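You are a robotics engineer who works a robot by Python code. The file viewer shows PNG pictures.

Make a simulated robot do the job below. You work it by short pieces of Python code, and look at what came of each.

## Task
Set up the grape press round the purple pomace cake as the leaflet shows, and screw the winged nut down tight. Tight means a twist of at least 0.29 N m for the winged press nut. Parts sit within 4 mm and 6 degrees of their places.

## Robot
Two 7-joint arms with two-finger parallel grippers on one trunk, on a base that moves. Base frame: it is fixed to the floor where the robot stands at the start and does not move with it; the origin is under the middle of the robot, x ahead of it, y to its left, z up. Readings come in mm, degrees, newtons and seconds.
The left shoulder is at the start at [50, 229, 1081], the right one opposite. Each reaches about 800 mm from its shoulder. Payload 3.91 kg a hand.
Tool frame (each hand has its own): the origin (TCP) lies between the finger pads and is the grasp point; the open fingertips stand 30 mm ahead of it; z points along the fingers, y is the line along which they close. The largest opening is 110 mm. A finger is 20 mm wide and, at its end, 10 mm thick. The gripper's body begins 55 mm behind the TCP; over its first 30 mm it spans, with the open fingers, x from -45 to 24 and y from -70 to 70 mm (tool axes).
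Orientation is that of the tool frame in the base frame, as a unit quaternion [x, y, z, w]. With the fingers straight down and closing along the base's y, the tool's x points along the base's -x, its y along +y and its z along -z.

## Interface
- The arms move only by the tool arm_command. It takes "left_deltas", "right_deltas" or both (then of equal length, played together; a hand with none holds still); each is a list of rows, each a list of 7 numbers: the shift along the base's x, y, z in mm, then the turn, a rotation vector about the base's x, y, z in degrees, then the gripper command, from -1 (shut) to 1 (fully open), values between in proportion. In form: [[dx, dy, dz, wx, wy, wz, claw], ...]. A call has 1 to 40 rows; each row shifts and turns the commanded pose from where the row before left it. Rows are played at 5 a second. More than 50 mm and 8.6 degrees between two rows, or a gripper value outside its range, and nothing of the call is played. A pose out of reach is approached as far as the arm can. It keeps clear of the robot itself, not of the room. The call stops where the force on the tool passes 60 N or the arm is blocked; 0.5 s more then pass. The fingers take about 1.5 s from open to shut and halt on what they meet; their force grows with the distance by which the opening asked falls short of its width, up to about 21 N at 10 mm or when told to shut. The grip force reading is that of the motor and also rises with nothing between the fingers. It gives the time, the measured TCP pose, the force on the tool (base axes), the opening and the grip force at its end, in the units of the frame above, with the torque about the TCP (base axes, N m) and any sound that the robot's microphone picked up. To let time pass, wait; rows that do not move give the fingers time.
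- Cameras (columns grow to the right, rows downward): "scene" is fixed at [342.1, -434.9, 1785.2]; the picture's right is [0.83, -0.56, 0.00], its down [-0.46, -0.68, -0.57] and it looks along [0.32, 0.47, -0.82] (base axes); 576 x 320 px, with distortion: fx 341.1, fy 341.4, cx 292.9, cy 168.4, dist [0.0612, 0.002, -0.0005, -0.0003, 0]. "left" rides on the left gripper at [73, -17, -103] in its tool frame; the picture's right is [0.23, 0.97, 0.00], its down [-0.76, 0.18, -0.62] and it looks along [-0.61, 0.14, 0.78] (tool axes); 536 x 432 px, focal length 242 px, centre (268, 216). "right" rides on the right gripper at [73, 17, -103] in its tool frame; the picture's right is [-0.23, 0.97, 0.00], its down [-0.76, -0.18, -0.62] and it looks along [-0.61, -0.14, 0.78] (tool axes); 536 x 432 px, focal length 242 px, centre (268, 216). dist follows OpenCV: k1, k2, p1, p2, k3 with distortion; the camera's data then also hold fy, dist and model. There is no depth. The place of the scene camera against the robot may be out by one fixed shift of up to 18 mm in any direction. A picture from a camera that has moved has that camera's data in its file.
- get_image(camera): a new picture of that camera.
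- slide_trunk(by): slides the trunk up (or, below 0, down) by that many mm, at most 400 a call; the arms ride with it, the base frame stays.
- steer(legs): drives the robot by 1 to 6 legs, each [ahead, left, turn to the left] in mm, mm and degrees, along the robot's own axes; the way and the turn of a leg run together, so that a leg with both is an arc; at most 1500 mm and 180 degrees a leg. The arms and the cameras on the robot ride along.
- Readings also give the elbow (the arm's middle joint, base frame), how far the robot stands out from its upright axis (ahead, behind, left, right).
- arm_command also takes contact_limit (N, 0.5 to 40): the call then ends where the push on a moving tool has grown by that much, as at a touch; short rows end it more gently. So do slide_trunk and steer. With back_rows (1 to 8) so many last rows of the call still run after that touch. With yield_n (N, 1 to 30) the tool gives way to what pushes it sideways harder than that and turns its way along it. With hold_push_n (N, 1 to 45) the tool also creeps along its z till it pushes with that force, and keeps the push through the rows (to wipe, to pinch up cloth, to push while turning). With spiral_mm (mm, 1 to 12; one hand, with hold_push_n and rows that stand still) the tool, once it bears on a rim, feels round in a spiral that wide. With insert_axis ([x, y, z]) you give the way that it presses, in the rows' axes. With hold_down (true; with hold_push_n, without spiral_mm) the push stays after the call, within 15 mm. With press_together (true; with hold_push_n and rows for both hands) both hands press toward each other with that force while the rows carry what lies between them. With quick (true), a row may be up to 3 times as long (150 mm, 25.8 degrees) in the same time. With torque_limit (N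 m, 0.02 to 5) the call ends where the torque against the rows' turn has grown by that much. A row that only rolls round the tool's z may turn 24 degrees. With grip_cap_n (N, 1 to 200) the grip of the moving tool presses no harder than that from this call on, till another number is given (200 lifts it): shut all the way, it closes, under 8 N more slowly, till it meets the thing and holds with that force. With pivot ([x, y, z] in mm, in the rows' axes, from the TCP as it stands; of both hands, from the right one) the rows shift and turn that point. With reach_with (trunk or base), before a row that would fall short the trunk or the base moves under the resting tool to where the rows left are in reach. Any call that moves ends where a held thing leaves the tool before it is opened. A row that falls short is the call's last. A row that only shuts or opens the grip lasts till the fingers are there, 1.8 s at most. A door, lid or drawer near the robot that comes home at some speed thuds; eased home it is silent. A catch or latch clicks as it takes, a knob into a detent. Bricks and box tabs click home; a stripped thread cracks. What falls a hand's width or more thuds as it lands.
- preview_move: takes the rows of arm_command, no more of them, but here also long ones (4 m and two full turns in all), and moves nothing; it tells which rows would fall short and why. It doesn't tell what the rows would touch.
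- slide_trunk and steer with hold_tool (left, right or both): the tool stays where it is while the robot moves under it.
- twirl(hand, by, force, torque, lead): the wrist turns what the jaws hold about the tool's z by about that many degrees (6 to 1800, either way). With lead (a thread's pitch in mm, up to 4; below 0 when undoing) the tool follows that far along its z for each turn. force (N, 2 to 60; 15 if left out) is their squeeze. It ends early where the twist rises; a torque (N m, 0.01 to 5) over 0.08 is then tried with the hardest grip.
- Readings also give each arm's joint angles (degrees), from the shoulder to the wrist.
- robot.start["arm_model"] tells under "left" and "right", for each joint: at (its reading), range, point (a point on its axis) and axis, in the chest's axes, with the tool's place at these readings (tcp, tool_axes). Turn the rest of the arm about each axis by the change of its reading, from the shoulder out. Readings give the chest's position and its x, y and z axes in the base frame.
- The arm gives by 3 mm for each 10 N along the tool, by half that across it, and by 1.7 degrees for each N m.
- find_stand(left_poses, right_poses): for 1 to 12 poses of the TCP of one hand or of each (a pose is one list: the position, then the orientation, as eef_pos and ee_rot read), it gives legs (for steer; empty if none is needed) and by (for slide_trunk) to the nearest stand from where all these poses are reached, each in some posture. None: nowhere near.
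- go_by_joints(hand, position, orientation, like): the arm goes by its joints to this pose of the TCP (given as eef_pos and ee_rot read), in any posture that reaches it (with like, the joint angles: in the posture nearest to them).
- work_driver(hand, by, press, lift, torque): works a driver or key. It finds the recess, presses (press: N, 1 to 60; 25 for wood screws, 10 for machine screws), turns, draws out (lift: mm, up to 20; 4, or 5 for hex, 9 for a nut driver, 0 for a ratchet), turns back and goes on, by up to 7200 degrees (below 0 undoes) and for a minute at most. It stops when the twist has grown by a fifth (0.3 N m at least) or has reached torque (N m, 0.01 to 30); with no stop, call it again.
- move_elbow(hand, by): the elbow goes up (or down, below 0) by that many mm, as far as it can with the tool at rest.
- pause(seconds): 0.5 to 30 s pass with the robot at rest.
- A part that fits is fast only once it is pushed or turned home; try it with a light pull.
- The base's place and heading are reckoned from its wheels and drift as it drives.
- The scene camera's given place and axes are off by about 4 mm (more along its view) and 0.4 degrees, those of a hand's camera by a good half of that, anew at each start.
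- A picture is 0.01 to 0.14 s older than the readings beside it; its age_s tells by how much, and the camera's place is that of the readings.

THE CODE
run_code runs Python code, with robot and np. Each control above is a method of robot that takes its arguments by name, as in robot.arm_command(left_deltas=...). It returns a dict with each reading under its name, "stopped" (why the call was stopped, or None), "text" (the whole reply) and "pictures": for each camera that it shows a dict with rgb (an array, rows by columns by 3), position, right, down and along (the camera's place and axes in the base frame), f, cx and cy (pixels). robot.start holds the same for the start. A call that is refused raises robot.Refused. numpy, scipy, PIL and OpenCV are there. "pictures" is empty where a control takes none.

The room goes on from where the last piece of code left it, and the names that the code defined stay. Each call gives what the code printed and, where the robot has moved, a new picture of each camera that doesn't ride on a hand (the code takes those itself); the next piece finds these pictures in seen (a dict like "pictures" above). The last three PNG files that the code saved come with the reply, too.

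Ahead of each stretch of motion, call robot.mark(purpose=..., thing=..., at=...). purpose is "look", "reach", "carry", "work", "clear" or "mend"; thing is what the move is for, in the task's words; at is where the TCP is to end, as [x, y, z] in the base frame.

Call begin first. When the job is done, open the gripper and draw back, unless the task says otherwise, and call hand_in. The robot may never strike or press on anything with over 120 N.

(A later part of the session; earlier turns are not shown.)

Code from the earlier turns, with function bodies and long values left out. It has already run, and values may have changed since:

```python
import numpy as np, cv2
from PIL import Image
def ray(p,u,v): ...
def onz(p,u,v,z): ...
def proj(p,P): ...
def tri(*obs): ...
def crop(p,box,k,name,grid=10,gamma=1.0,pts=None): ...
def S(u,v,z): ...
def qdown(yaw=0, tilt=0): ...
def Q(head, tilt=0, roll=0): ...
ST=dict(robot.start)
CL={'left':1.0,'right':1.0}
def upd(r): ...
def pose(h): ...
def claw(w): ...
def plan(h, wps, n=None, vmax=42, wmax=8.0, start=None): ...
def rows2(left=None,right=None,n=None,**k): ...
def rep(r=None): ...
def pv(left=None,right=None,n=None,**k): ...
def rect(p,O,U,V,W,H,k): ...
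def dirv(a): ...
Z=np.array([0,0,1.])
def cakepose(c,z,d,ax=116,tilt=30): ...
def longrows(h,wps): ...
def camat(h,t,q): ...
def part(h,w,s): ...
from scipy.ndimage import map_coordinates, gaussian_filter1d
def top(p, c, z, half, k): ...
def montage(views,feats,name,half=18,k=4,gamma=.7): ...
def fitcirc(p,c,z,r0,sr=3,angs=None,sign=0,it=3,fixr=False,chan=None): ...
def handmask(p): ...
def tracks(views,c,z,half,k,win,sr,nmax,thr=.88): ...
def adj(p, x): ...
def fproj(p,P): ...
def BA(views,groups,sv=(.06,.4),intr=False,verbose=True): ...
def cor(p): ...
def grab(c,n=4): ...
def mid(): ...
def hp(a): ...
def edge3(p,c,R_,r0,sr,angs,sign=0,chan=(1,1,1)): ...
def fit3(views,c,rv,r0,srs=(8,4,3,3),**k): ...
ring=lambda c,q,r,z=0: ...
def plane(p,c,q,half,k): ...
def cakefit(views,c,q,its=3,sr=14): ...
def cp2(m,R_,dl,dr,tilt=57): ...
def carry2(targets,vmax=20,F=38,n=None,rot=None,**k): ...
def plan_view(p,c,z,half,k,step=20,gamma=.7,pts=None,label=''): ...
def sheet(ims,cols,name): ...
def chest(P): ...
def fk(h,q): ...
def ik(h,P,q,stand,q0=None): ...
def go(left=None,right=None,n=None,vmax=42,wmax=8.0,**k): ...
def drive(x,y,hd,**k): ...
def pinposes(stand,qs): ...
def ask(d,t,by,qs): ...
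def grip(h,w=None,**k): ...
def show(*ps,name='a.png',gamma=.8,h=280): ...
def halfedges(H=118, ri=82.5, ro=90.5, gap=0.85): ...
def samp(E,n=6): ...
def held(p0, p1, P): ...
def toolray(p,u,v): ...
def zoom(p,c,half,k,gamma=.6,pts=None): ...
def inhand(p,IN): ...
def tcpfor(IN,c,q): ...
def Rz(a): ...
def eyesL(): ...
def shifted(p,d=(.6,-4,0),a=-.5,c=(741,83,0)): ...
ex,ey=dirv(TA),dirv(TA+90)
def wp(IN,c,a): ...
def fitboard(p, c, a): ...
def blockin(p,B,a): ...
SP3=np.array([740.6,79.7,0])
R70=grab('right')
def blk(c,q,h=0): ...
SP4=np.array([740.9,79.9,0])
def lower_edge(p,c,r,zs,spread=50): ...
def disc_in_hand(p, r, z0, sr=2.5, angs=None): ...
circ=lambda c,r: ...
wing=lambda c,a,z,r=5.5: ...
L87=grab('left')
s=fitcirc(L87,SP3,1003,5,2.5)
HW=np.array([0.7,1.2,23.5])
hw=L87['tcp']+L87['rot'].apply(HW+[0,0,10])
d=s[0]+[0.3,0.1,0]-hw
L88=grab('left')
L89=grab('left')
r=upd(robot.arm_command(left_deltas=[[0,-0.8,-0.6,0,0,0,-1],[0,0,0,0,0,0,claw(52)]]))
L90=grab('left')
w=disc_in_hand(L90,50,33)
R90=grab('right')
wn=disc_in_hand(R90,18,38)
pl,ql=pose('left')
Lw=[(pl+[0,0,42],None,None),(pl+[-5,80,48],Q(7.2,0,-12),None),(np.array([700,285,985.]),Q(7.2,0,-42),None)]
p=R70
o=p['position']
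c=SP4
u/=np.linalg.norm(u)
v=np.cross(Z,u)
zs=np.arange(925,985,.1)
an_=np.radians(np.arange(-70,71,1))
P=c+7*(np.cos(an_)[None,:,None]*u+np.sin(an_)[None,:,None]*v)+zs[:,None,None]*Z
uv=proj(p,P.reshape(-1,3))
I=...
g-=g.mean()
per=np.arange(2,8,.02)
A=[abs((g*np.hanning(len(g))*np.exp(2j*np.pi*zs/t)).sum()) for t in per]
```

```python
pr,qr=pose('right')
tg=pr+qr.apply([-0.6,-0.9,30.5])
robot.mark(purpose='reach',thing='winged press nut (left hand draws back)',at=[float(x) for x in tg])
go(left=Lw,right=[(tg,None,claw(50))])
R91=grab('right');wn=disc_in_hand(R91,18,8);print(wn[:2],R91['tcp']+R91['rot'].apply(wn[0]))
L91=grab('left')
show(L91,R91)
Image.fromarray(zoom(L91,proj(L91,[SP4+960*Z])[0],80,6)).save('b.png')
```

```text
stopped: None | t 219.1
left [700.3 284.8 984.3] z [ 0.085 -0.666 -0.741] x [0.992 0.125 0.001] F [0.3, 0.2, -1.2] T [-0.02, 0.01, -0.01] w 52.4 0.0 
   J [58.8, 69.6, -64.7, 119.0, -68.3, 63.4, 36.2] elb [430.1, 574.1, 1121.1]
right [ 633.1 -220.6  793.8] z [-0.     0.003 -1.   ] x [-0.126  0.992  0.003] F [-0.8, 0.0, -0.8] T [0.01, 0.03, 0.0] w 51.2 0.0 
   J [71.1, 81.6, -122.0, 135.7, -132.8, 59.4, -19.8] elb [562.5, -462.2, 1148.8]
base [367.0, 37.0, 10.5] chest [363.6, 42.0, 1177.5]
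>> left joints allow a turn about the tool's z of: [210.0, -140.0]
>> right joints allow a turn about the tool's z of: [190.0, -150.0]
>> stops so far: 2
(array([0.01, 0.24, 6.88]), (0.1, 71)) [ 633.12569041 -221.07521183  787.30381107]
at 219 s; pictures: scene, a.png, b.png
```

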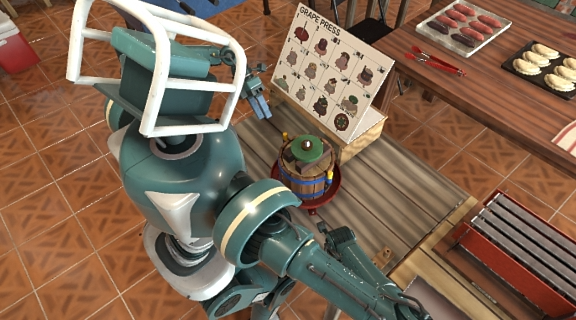

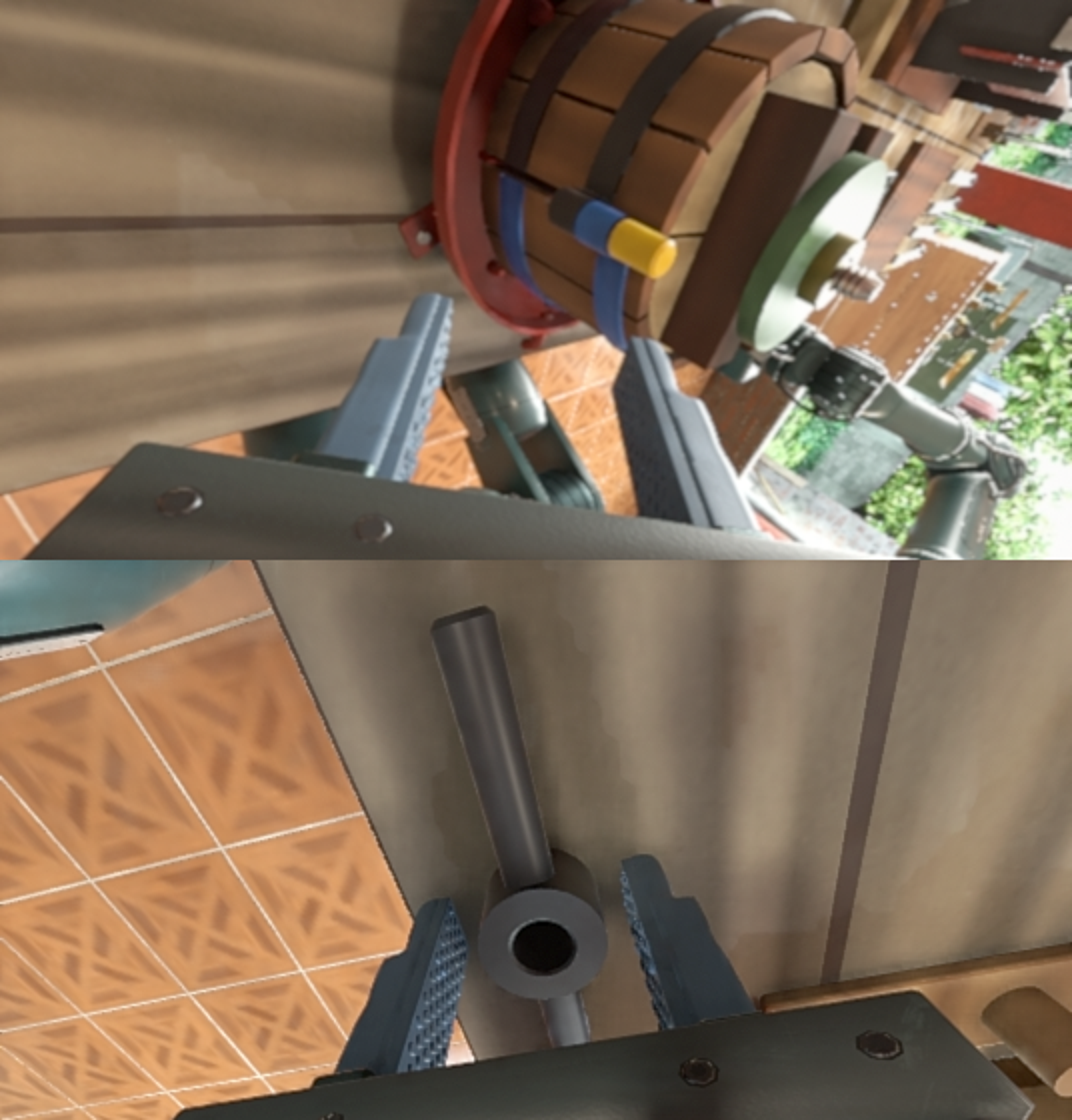

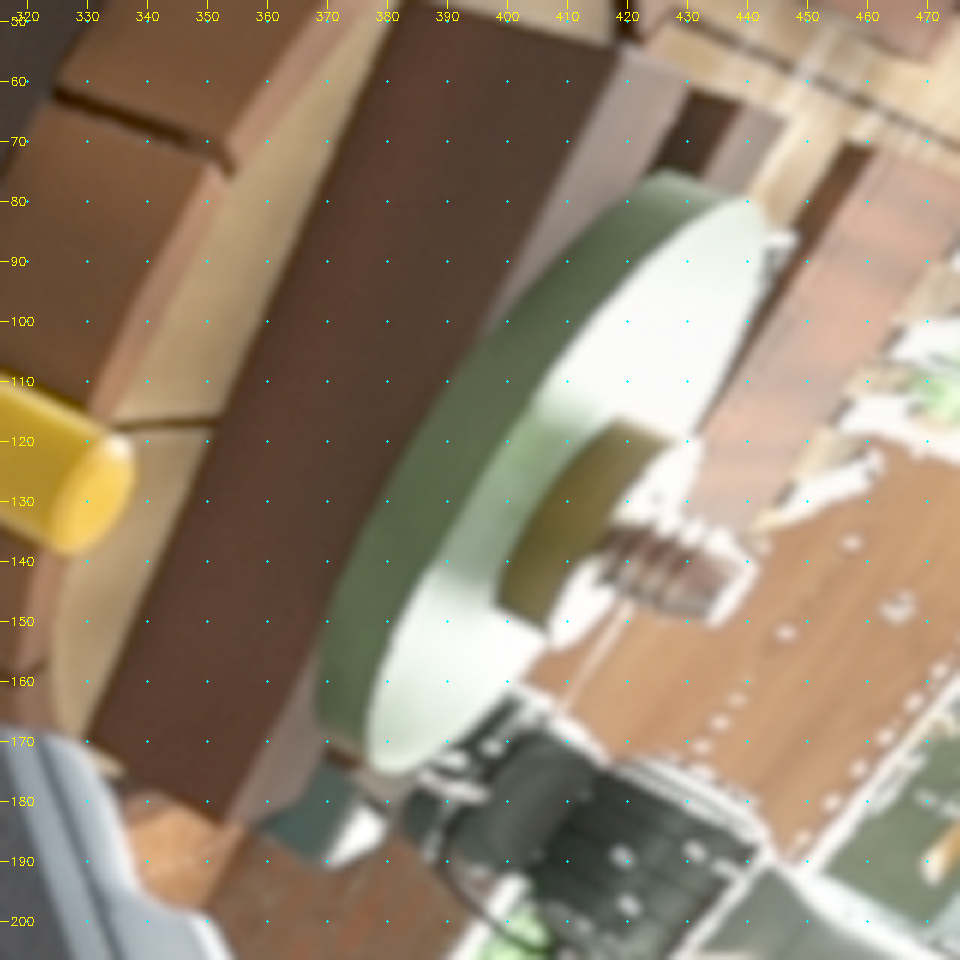

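```python
grip('right')
R92=grab('right');wn=disc_in_hand(R92,18,7);print(wn[:2],R92['tcp']+R92['rot'].apply(wn[0]))
for H in (270,250,225):
    Rw=[(np.array([640,-216,828.]),Q(97),None),(np.array([680,-195,875.]),Q(108),None),(np.array([735,-150,975.]),Q(145),None),(np.array([748,-70,1048.]),Q(190),None),(SP4-30*ey+1052*Z,Q(H),None)]
    print(H);pv(right=Rw)
    rows=longrows('right',Rw+[(SP4+1028*Z,Q(H),None)]+[(SP4+1028*Z,Q(h),None) for h in np.linspace(H,-55,6)[1:]]) if True else None
    print(robot.preview_move(right_deltas=rows)['text'])
```

```text
stopped: None | t 219.9
left [700.2 284.4 984.5] z [ 0.085 -0.666 -0.741] x [0.992 0.126 0.   ] F [-0.3, 0.5, 0.3] T [-0.02, -0.01, -0.01] w 52.4 0.2 
   J [59.0, 69.5, -64.7, 119.1, -68.4, 63.5, 36.4] elb [430.7, 576.5, 1118.6]
right [ 633.2 -220.6  793.9] z [-0.     0.006 -1.   ] x [-0.126  0.992  0.006] F [-0.7, -1.0, -0.1] T [-0.02, 0.01, -0.01] w 35.6 21.0 
   J [71.1, 81.6, -122.0, 135.7, -132.8, 59.4, -19.8] elb [562.5, -462.2, 1148.8]
base [367.0, 37.0, 10.5] chest [363.5, 41.9, 1177.5]
>> right joints allow a turn about the tool's z of: [190.0, -150.0]
>> stops so far: 2
(array([ 0.29, -0.24,  6.63]), (0.2, 69)) [ 632.73308542 -220.82852491  787.63881628]
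270
25 rows: every row is in reach
Traceback (most recent call last):
  File "code107", line 6, in <module>
    rows=longrows('right',Rw+[(SP4+1028*Z,Q(H),None)]+[(SP4+1028*Z,Q(h),None) for h in np.linspace(H,-55,6)[1:]]) if True else None
         ~~~~~~~~^^^^^^^^^^^^^^^^^^^^^^^^^^^^^^^^^^^^^^^^^^^^^^^^^^^^^^^^^^^^^^^^^^^^^^^^^^^^^^^^^^^^^^^^^^^^^^^^
  File "code9", line 18, in longrows
    o.append([float(x) for x in list(P-p)+list((R_*q.inv()).as_rotvec(degrees=True))+[c]]);p,q=np.array(P,float),R_
              ~~~~~^^^
TypeError: float() argument must be a string or a real number, not 'NoneType'
at 220 s; pictures: scene
```

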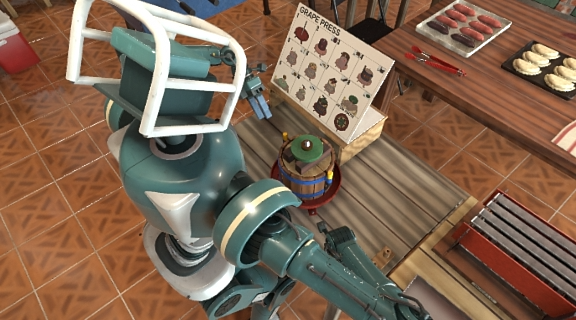

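```python
for H in (270,250):
    Rw=[(np.array([640,-216,828.]),Q(97),-1),(np.array([680,-195,875.]),Q(110),-1),(np.array([735,-150,975.]),Q(160),-1),(np.array([748,-70,1048.]),Q(215),-1),(SP4-30*ey+1052*Z,Q(H),-1)]
    print(H);pv(right=Rw,wmax=8.4)
    rows=longrows('right',Rw+[(SP4+1028*Z,Q(H),-1)]+[(SP4+1028*Z,Q(h),-1) for h in np.linspace(H,-55,12)[1:]])
    print(robot.preview_move(right_deltas=rows)['text'])
```

```text
270
24 rows: every row is in reach
every row is in reach
250
22 rows: every row is in reach
every row is in reach
at 220 s; pictures: scene
```

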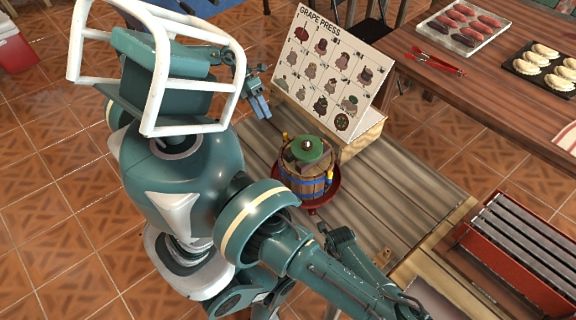

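```python
H=266;SP5=np.array([740.6,79.4,0])
Rw=[(np.array([640,-216,828.]),Q(97),-1),(np.array([680,-195,875.]),Q(110),-1),(np.array([735,-150,975.]),Q(160),-1),(np.array([748,-70,1048.]),Q(210),-1),(SP5-14*ey+1052*Z,Q(H-8),-1),(SP5+1045*Z,Q(H),-1)]
robot.mark(purpose='carry',thing='winged press nut',at=[740.6,79.4,1030.])
go(right=Rw,wmax=8.3)
R93=grab('right');L93=grab('left')
wn=disc_in_hand(R93,18,7);print(wn[:2],R93['tcp']+R93['rot'].apply(wn[0]),R93['tcp']+R93['rot'].apply(wn[0]+[0,0,27.5]))
w=disc_in_hand(R93,50,72);print(w[:2],R93['tcp']+R93['rot'].apply(w[0]))
show(L93,R93)
def side(p,c=SP5,z0=950,z1=1060,half=60,k=8,pts=True):
    o=p['position'];u=(o-c)*[1,1,0];u/=np.linalg.norm(u);v=np.cross(Z,u)
    ss=np.arange(-half,half,1/k);zz=np.arange(z1,z0,-1/k)
    P=c*[1,1,0]+ss[None,:,None]*v+zz[:,None,None]*Z;uv=proj(p,P.reshape(-1,3)).reshape(len(zz),len(ss),2).astype('f4')
    a=cv2.remap(p['rgb'],uv[...,0],uv[...,1],cv2.INTER_CUBIC);a=(255*(a/255.)**.75).astype('u1').copy()
    for z in range(z0+10,z1,10):
        Y=int((z1-z)*k);cv2.putText(a,str(z),(2,Y+4),0,.4,(255,255,0),1)
        for s_ in range(-half+10,half,10): cv2.circle(a,(int((s_+half)*k),Y),1,(0,255,255) if s_ else (255,0,0),-1)
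    return a
Image.fromarray(side(L93)).save('b.png')
```

```text
stopped: None | t 225.1
left [699.2 285.  982.7] z [ 0.085 -0.666 -0.741] x [0.992 0.126 0.   ] F [0.5, 0.6, -0.1] T [0.01, 0.02, 0.0] w 52.4 0.1 
   J [59.0, 69.5, -64.9, 119.0, -68.5, 63.4, 36.3] elb [430.7, 576.5, 1118.6]
right [ 740.6   80.2 1046. ] z [ 0.001 -0.001 -1.   ] x [-0.072 -0.997  0.001] F [0.4, 0.7, -3.1] T [0.04, -0.01, -0.01] w 35.6 21.0 
   J [99.1, 22.2, -89.0, 108.8, -80.6, 91.5, -168.7] elb [756.9, -221.7, 1223.0]
base [367.0, 37.0, 10.5] chest [363.7, 42.0, 1177.9]
>> right joints allow a turn about the tool's z of: [360.0, 0.0]
>> stops so far: 2
(array([-0.38, -0.37,  7.69]), (0.1, 68)) [ 741.02173233   80.5536671  1039.07383828] [ 741.01085466   80.54805608 1011.573841  ]
(array([ 1.25, -0.23, 73.93]), (0.2, 64)) [740.73883342  78.92441465 972.83427605]
at 225 s; pictures: scene, a.png, b.png
```

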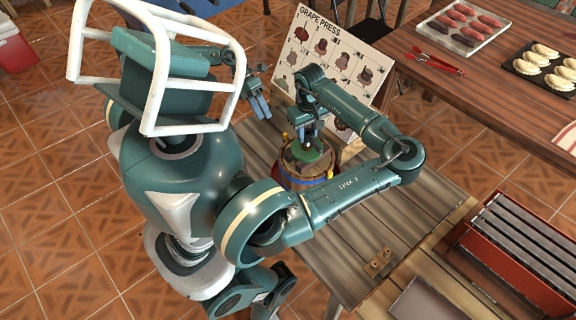

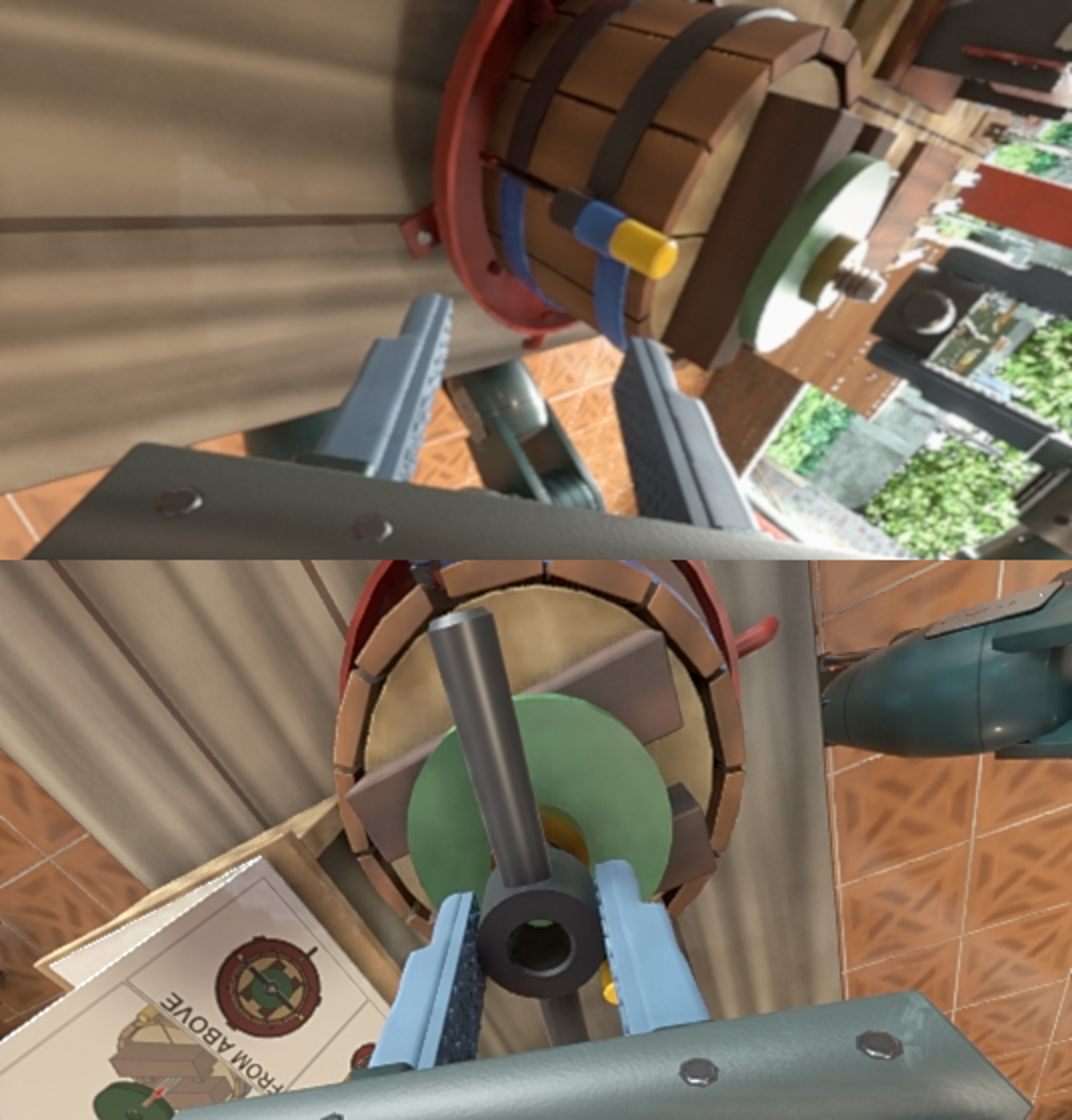

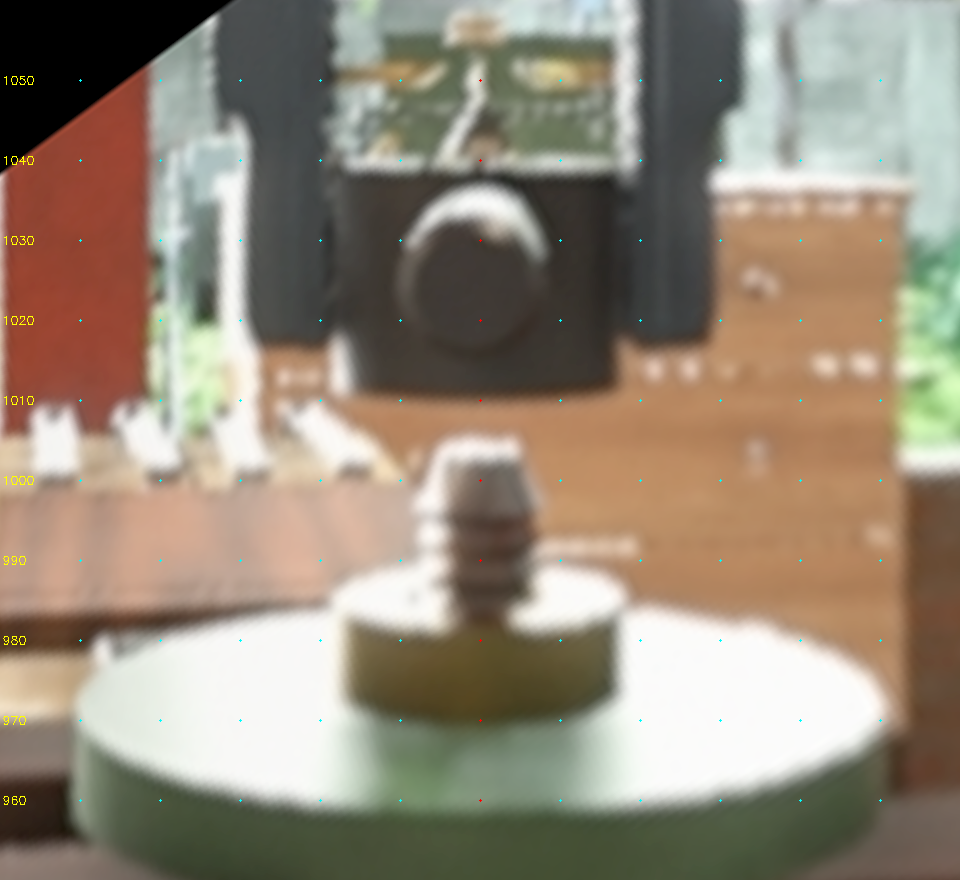

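```python
r=upd(robot.arm_command(right_deltas=[[0,-1.1,-3.5,0,0,0,-1],[0,0,-3.5,0,0,0,-1]]+[[0,0,-2,0,0,0,-1]]*8,contact_limit=4));rep(r)
def chk():
    R=grab('right');L=grab('left')
    wn=disc_in_hand(R,18,7)[0];w=disc_in_hand(R,50,R['tcp'][2]-973)[0]
    print('nut in hand',wn,'world',(R['tcp']+R['rot'].apply(wn)).round(1),'| plate in hand',w,'world',(R['tcp']+R['rot'].apply(w)).round(1),'| nut top over plate',round(w[2]-wn[2],1))
    return L,R
L94,R94=chk()
Image.fromarray(side(L94)).save('b.png')
```

```text
stopped: stopped in row 6 (right hand): the force on the tool changed by as much as was asked; the commanded pose now lies on the row's line, as far along as the tool got | t 226.8
left [699.2 285.1 982.8] z [ 0.085 -0.666 -0.741] x [0.992 0.126 0.   ] F [-0.2, -0.7, -0.1] T [-0.01, 0.01, 0.01] w 52.4 0.2 
   J [58.9, 69.5, -65.0, 119.0, -68.5, 63.4, 36.3] elb [430.7, 576.5, 1118.6]
right [ 740.2   78.3 1036.6] z [-0.    -0.003 -1.   ] x [-0.073 -0.997  0.003] F [-0.3, 0.5, -2.8] T [0.0, 0.04, 0.03] w 35.6 21.3 
   J [99.0, 22.5, -90.7, 109.4, -81.2, 89.9, -168.6] elb [756.4, -223.1, 1225.9]
base [367.0, 37.0, 10.5] chest [363.6, 41.8, 1177.6]
>> right joints allow a turn about the tool's z of: [360.0, 0.0]
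>> stops so far: 2
>> stopped in row 6 (right hand): the force on the tool changed by as much as was asked; the commanded pose now lies on the row's line, as far along as the tool got
nut in hand [-1.15 -0.35  8.57] world [ 741.    79.  1027.7] | plate in hand [-0.26 -0.42 64.93] world [741.   78.  971.3] | nut top over plate 56.4
at 227 s; pictures: scene, b.png
```

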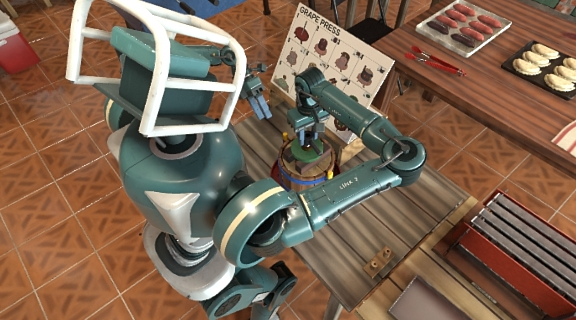

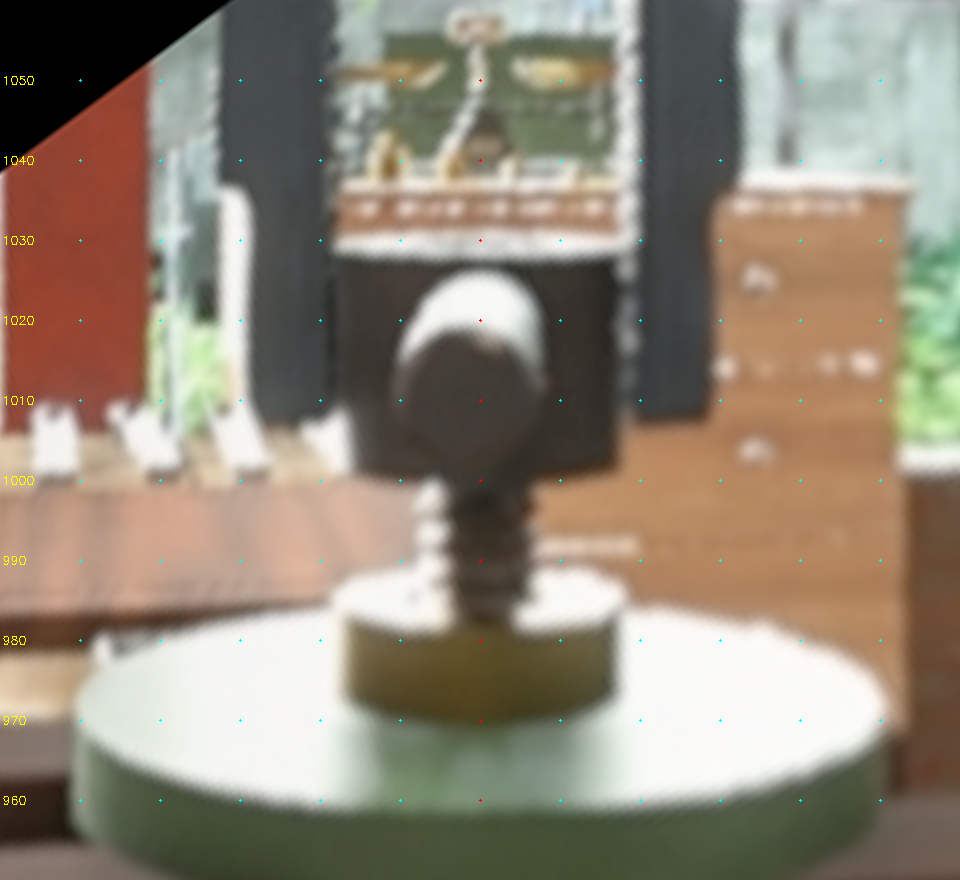

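```python
robot.mark(purpose='work',thing='winged press nut',at=[740.5,79.,1020.])
def roll(steps,c=-1.0,**k):
    r=upd(robot.arm_command(right_deltas=[[0,0,0,0,0,-float(a),c] for a in steps],**k));CL['right']=c;rep(r);return r
roll([6,10,14]+[18]*7+[14,10],hold_push_n=6,torque_limit=0.2)
L95,R95=chk()
sheet([side(L94,k=6),side(L95,k=6)],2,'b.png')
```

```text
stopped: None | t 229.6
left [699.3 285.4 983.1] z [ 0.085 -0.666 -0.741] x [0.992 0.126 0.   ] F [0.8, -0.1, 0.7] T [-0.04, -0.02, 0.01] w 52.4 0.0 
   J [58.9, 69.5, -65.0, 119.0, -68.5, 63.3, 36.2] elb [430.7, 576.5, 1118.6]
right [ 740.    80.7 1034.3] z [ 0.     0.008 -1.   ] x [0.071 0.997 0.008] F [1.7, 6.2, 0.4] T [0.04, -0.07, 0.07] w 35.6 21.3 
   J [104.5, 22.1, -96.9, 109.4, -77.9, 83.9, 10.3] elb [753.9, -221.7, 1250.2]
base [367.0, 37.0, 10.5] chest [363.5, 42.1, 1178.5]
>> right joints allow a turn about the tool's z of: [200.0, -180.0]
>> stops so far: 2
nut in hand [-0.52 -0.24  7.81] world [ 739.7   79.9 1026.6] | plate in hand [-1.39 -0.26 62.52] world [739.7  79.5 971.9] | nut top over plate 54.7
at 230 s; pictures: scene, b.png
```

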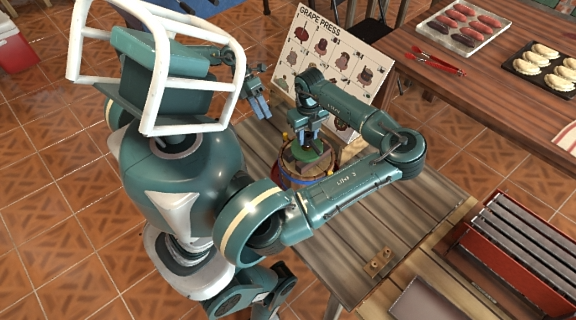

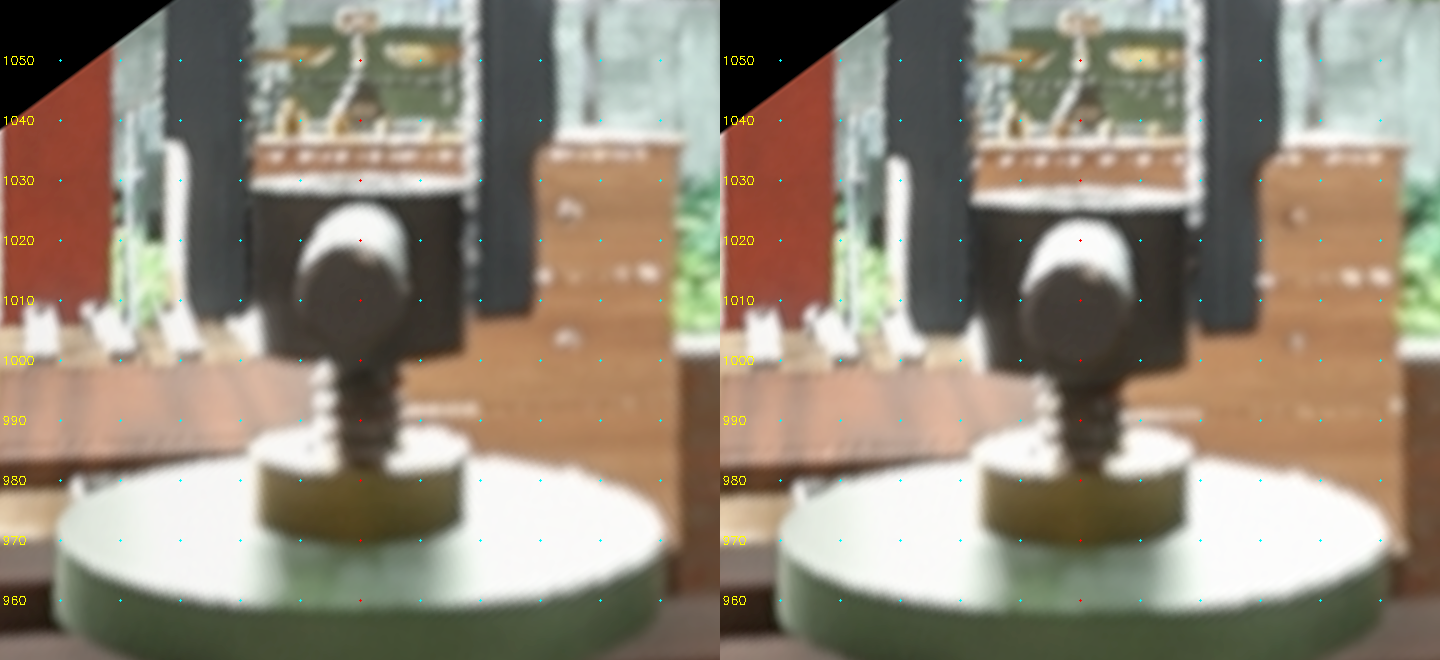

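```python
rows=[[0.25,0.8,0,-0.25,0,-7,-1]]+[[0,0,0,0,0,-a,-1] for a in [14]+[20]*5+[18,10]]
r=upd(robot.arm_command(right_deltas=rows,hold_push_n=5,torque_limit=0.2));rep(r)
L96,R96=chk()
sheet([side(L95,k=6),side(L96,k=6)],2,'b.png');show(R96)
```

```text
stopped: None | t 231.9
left [700.1 285.  983.8] z [ 0.085 -0.666 -0.741] x [0.992 0.126 0.   ] F [0.1, -0.3, -0.1] T [-0.01, 0.02, 0.01] w 52.4 0.1 
   J [58.9, 69.5, -65.0, 119.0, -68.5, 63.3, 36.2] elb [430.7, 576.5, 1118.6]
right [ 740.7   78.9 1033.7] z [ 0.001  0.006 -1.   ] x [ 0.453 -0.892 -0.005] F [2.1, -1.3, 3.9] T [0.0, 0.02, 0.02] w 35.6 20.7 
   J [112.8, 20.6, -106.2, 109.5, -72.1, 75.9, 157.1] elb [741.9, -214.6, 1288.1]
base [367.0, 36.9, 10.5] chest [362.5, 41.2, 1178.7]
>> right joints allow a turn about the tool's z of: [50.0, -330.0]
>> stops so far: 2
nut in hand [-1.2  -0.37  8.64] world [ 740.5   79.9 1024.4] | plate in hand [-0.16 -0.17 60.69] world [740.9  79.2 972.3] | nut top over plate 52.0
at 232 s; pictures: scene, b.png, a.png
```

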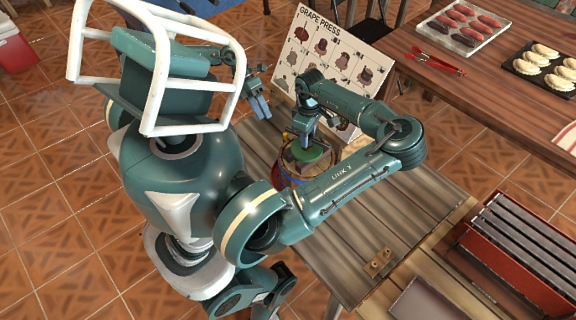

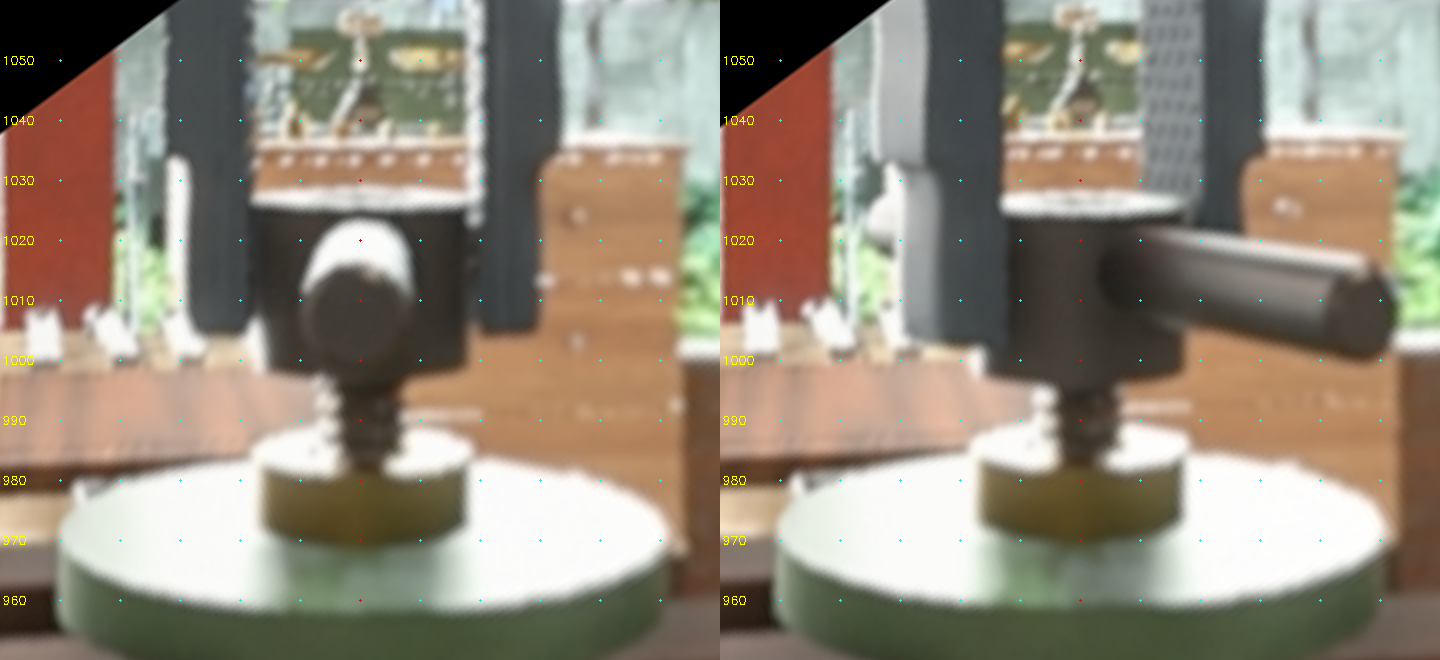

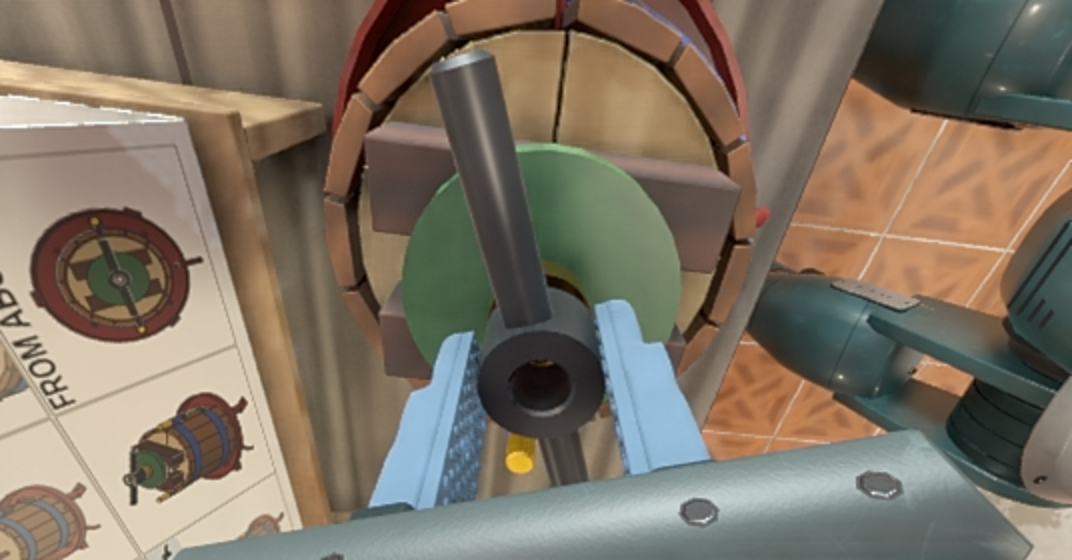

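```python
r=upd(robot.arm_command(right_deltas=[[0.2,-0.1,1.8,0,0,0,-1],[0,0,1.7,0,0,0,-1]]));rep(r)
L97,R97=chk()
sheet([side(L96,k=6),side(L97,k=6)],2,'b.png')
```

```text
stopped: None | t 232.5
left [700.4 285.1 983.7] z [ 0.085 -0.666 -0.741] x [0.992 0.126 0.   ] F [-0.2, 0.1, -0.1] T [-0.01, -0.02, 0.0] w 52.4 0.0 
   J [59.0, 69.5, -64.9, 119.0, -68.5, 63.4, 36.3] elb [430.7, 576.5, 1118.6]
right [ 740.7   78.9 1033.7] z [ 0.     0.004 -1.   ] x [ 0.45  -0.893 -0.004] F [2.1, -1.6, -4.6] T [0.06, 0.03, -0.02] w 35.6 21.2 
   J [112.8, 20.6, -106.1, 109.6, -72.1, 75.9, 157.2] elb [741.9, -214.6, 1288.1]
base [367.0, 37.0, 10.5] chest [362.9, 41.4, 1178.6]
>> right joints allow a turn about the tool's z of: [50.0, -330.0]
>> stops so far: 2
nut in hand [-1.22 -0.36  8.63] world [ 740.5   79.9 1024.4] | plate in hand [-3.000e-02 -1.900e-01  6.089e+01] world [740.9  79.  972.1] | nut top over plate 52.3
at 233 s; pictures: scene, b.png
```

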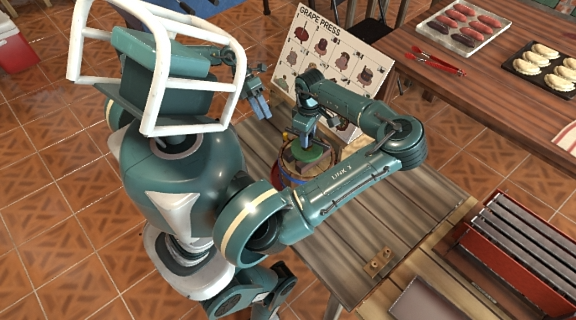

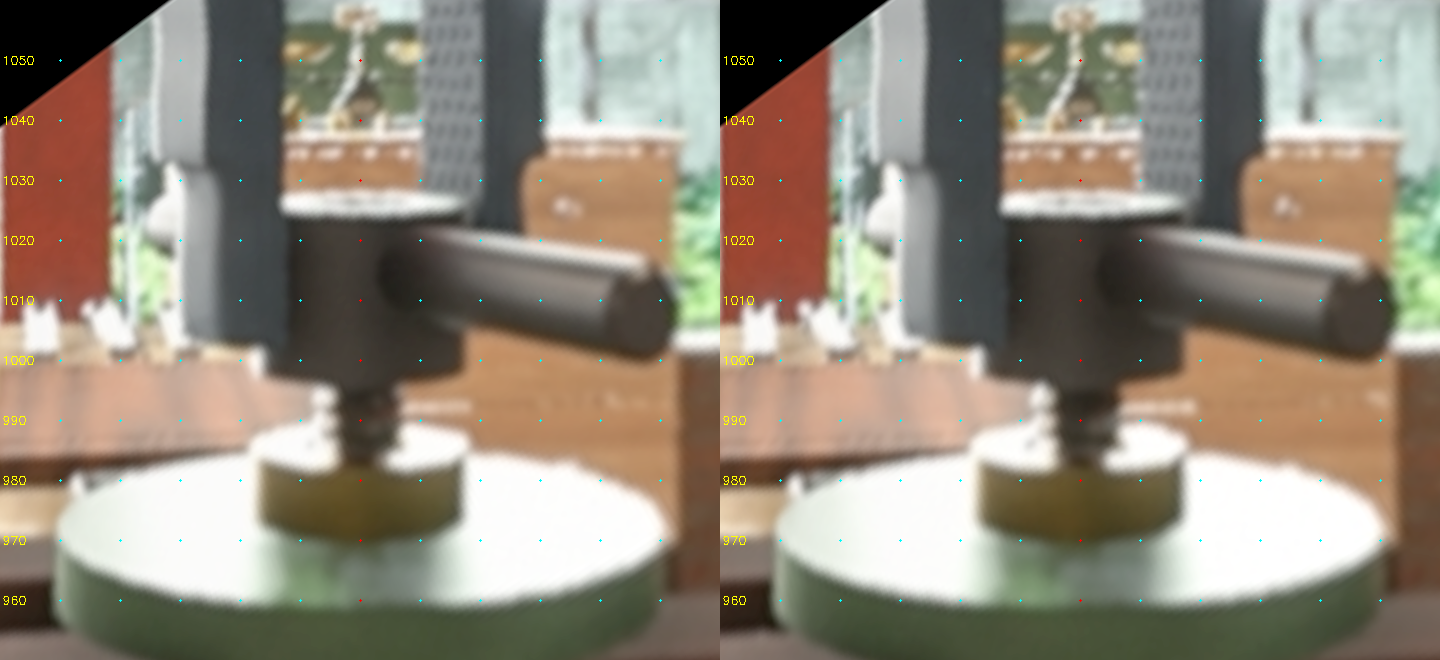

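```python
def heading():
    x=pose('right')[1].as_matrix()[:,0];return np.degrees(np.arctan2(x[1],x[0]))
def ramp(total,mx=23.5):
    n=3
    while True:
        w=np.ones(n);w[[0,-1]]=.5
        if total/w.sum()<=mx: return list(w*total/w.sum())
        n+=1
def windback(total,lift=25):
    c=claw(49)
    rows=[[0,0,0,0,0,0,c],[0,0,lift*.45,0,0,4,c],[0,0,lift*.55,0,0,8.4,c]]+[[0,0,0,0,0,float(a),c] for a in ramp(total-12.4)]
    r=upd(robot.arm_command(right_deltas=rows));CL['right']=c;rep(r);return r
def wingang(p,zw,c):
    an=np.radians(np.arange(-70,70,.5)+heading());rs=np.arange(30,70,2)
    img=p['rgb'].astype(float);sc=[]
    for a in an:
        d=np.array([np.cos(a),np.sin(a),0]);n=np.array([-d[1],d[0],0])
        P=(c*[1,1,0]+zw*Z+rs[:,None,None]*d+np.linspace(-5,5,7)[None,:,None]*n).reshape(-1,3);uv=proj(p,P)
        I=np.stack([map_coordinates(img[...,j],[uv[:,1],uv[:,0]],order=1,mode='nearest') for j in range(3)],-1)
        sc.append(((I.max(1)-I.min(1))/(I.mean(1)+5)).mean())
    return np.degrees(an[np.argmin(sc)])
windback(326)
R98=grab('right');wn=disc_in_hand(R98,18,34)[0];nw=R98['tcp']+R98['rot'].apply(wn);print(wn,nw,heading(),wingang(R98,nw[2]-7.5,nw))
L98=grab('left');show(R98);sheet([side(L97,k=6),side(L98,k=6)],2,'b.png')
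```

```text
stopped: None | t 236.8
left [700.  285.3 983.8] z [ 0.085 -0.666 -0.741] x [0.992 0.126 0.   ] F [1.1, -0.1, 0.0] T [0.03, 0.01, -0.02] w 52.4 0.0 
   J [58.9, 69.5, -65.0, 119.0, -68.5, 63.3, 36.2] elb [430.7, 576.5, 1118.6]
right [ 739.8   78.2 1060.1] z [-0.001  0.01  -1.   ] x [-0.116 -0.993 -0.01 ] F [0.8, 0.6, -0.7] T [0.0, -0.02, 0.0] w 48.7 0.1 
   J [94.3, 22.2, -81.6, 108.7, -83.0, 97.7, -165.7] elb [760.3, -216.8, 1204.8]
base [367.0, 37.0, 10.5] chest [362.4, 41.5, 1178.9]
>> right joints allow a turn about the tool's z of: [360.0, 0.0]
>> stops so far: 2
[-0.74 -0.21 35.56] [ 740.36037386   79.28925122 1023.82326198] -96.69358718905772 -64.19358718905772
at 237 s; pictures: scene, a.png, b.png
```

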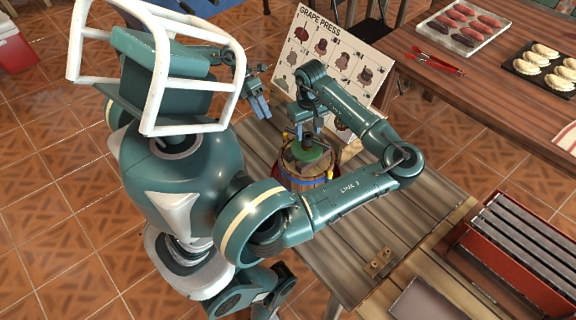

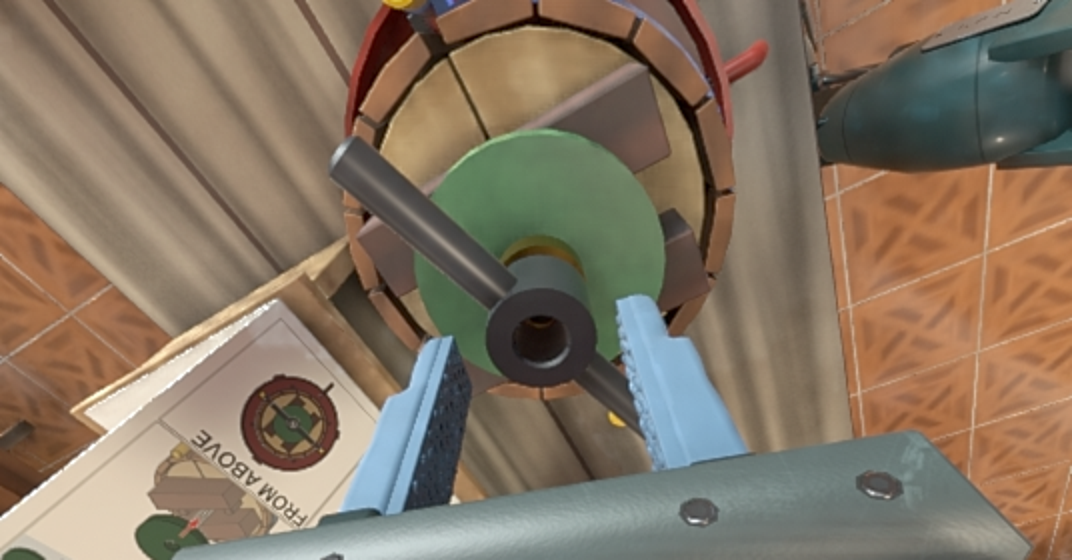

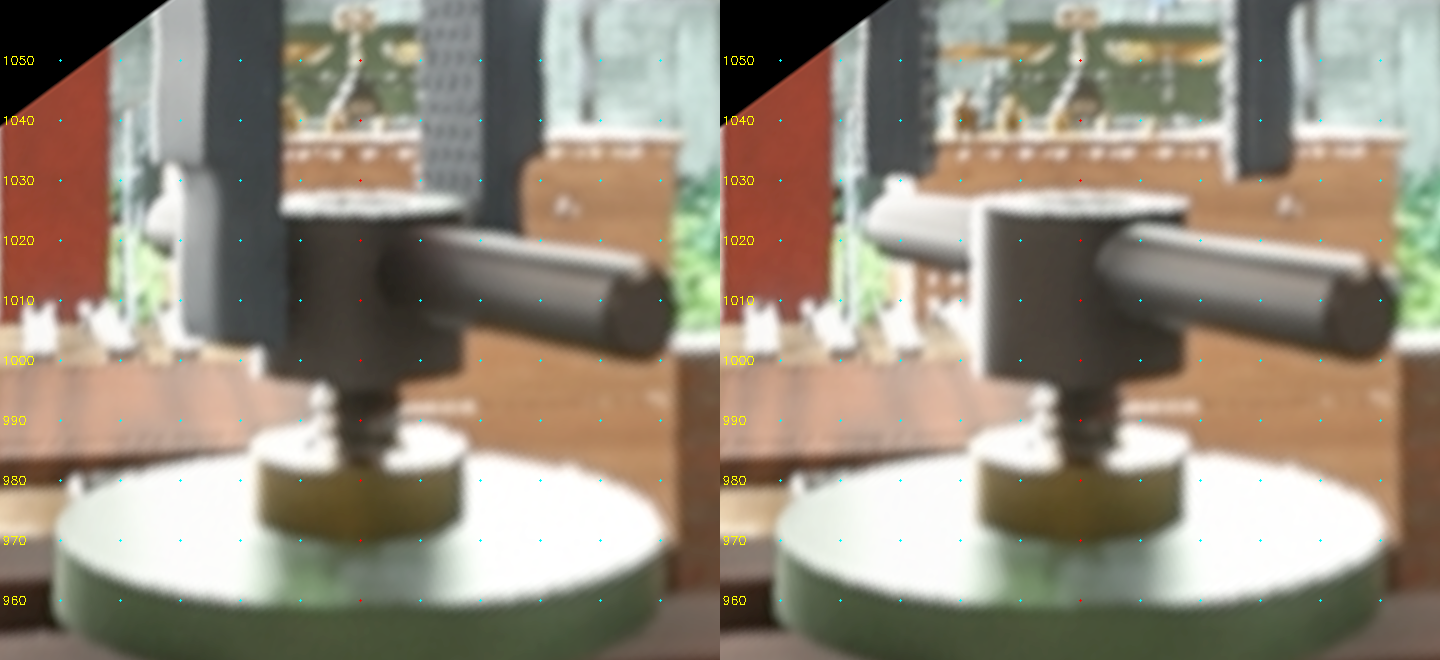

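```python
def regrip(dx,dy,dz,wx=0,wy=0,wz=0):
    c=claw(49)
    rows=[[dx,dy,dz*.55,wx,wy,wz,c],[0,0,dz*.35,0,0,0,c],[0,0,dz*.1,0,0,0,c],[0,0,0,0,0,0,-1.0]]
    r=upd(robot.arm_command(right_deltas=[[float(x) for x in r_] for r_ in rows]));CL['right']=-1.0
    print('regrip',r.get('stopped'),pose('right')[0],ST['right_contact_force'],ST['right_wrist_torque'],ST['right_grip_width'],round(heading(),1));return r
r=regrip(0.2,0.4,-26.5,-0.4,0,2)
if r['stopped'] is None and 34<ST['right_grip_width']<37 and np.linalg.norm(ST['right_contact_force'])<10:
    roll(ramp(331,21),hold_push_n=4,torque_limit=0.2)
L99,R99=chk();print(heading(),wingang(R99,R99['tcp'][2]-15,SP5))
sheet([side(L98,k=6),side(L99,k=6)],2,'b.png');show(R99)
```

```text
regrip None [ 740.6   78.3 1032.5] [-0.7, 0.3, 0.7] [0.02, 0.0, 0.02] 35.9 -95.1
stopped: None | t 242.6
left [699.8 285.2 983.9] z [ 0.086 -0.666 -0.741] x [0.992 0.125 0.003] F [-0.1, -0.5, 0.5] T [0.01, -0.02, 0.02] w 52.4 0.1 
   J [58.9, 69.5, -65.0, 119.0, -68.5, 63.3, 36.2] elb [430.7, 576.5, 1118.6]
right [ 740.2   79.1 1027.4] z [ 0.003 -0.002 -1.   ] x [ 0.406 -0.914  0.003] F [-0.1, -0.2, 4.1] T [-0.03, 0.05, 0.05] w 35.9 20.4 
   J [96.5, 22.3, -89.6, 109.4, -83.6, 90.9, 163.6] elb [759.3, -219.9, 1210.4]
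base [367.0, 37.0, 10.5] chest [362.2, 41.4, 1179.0]
>> right joints allow a turn about the tool's z of: [10.0, -330.0]
>> stops so far: 2
nut in hand [-0.37 -0.42  7.75] world [ 740.7   78.9 1020. ] | plate in hand [ 2.000e-02 -1.700e-01  5.615e+01] world [740.8  78.3 971.6] | nut top over plate 48.4
-66.0786434120198 -37.0786434120198
at 243 s; pictures: scene, b.png, a.png
```

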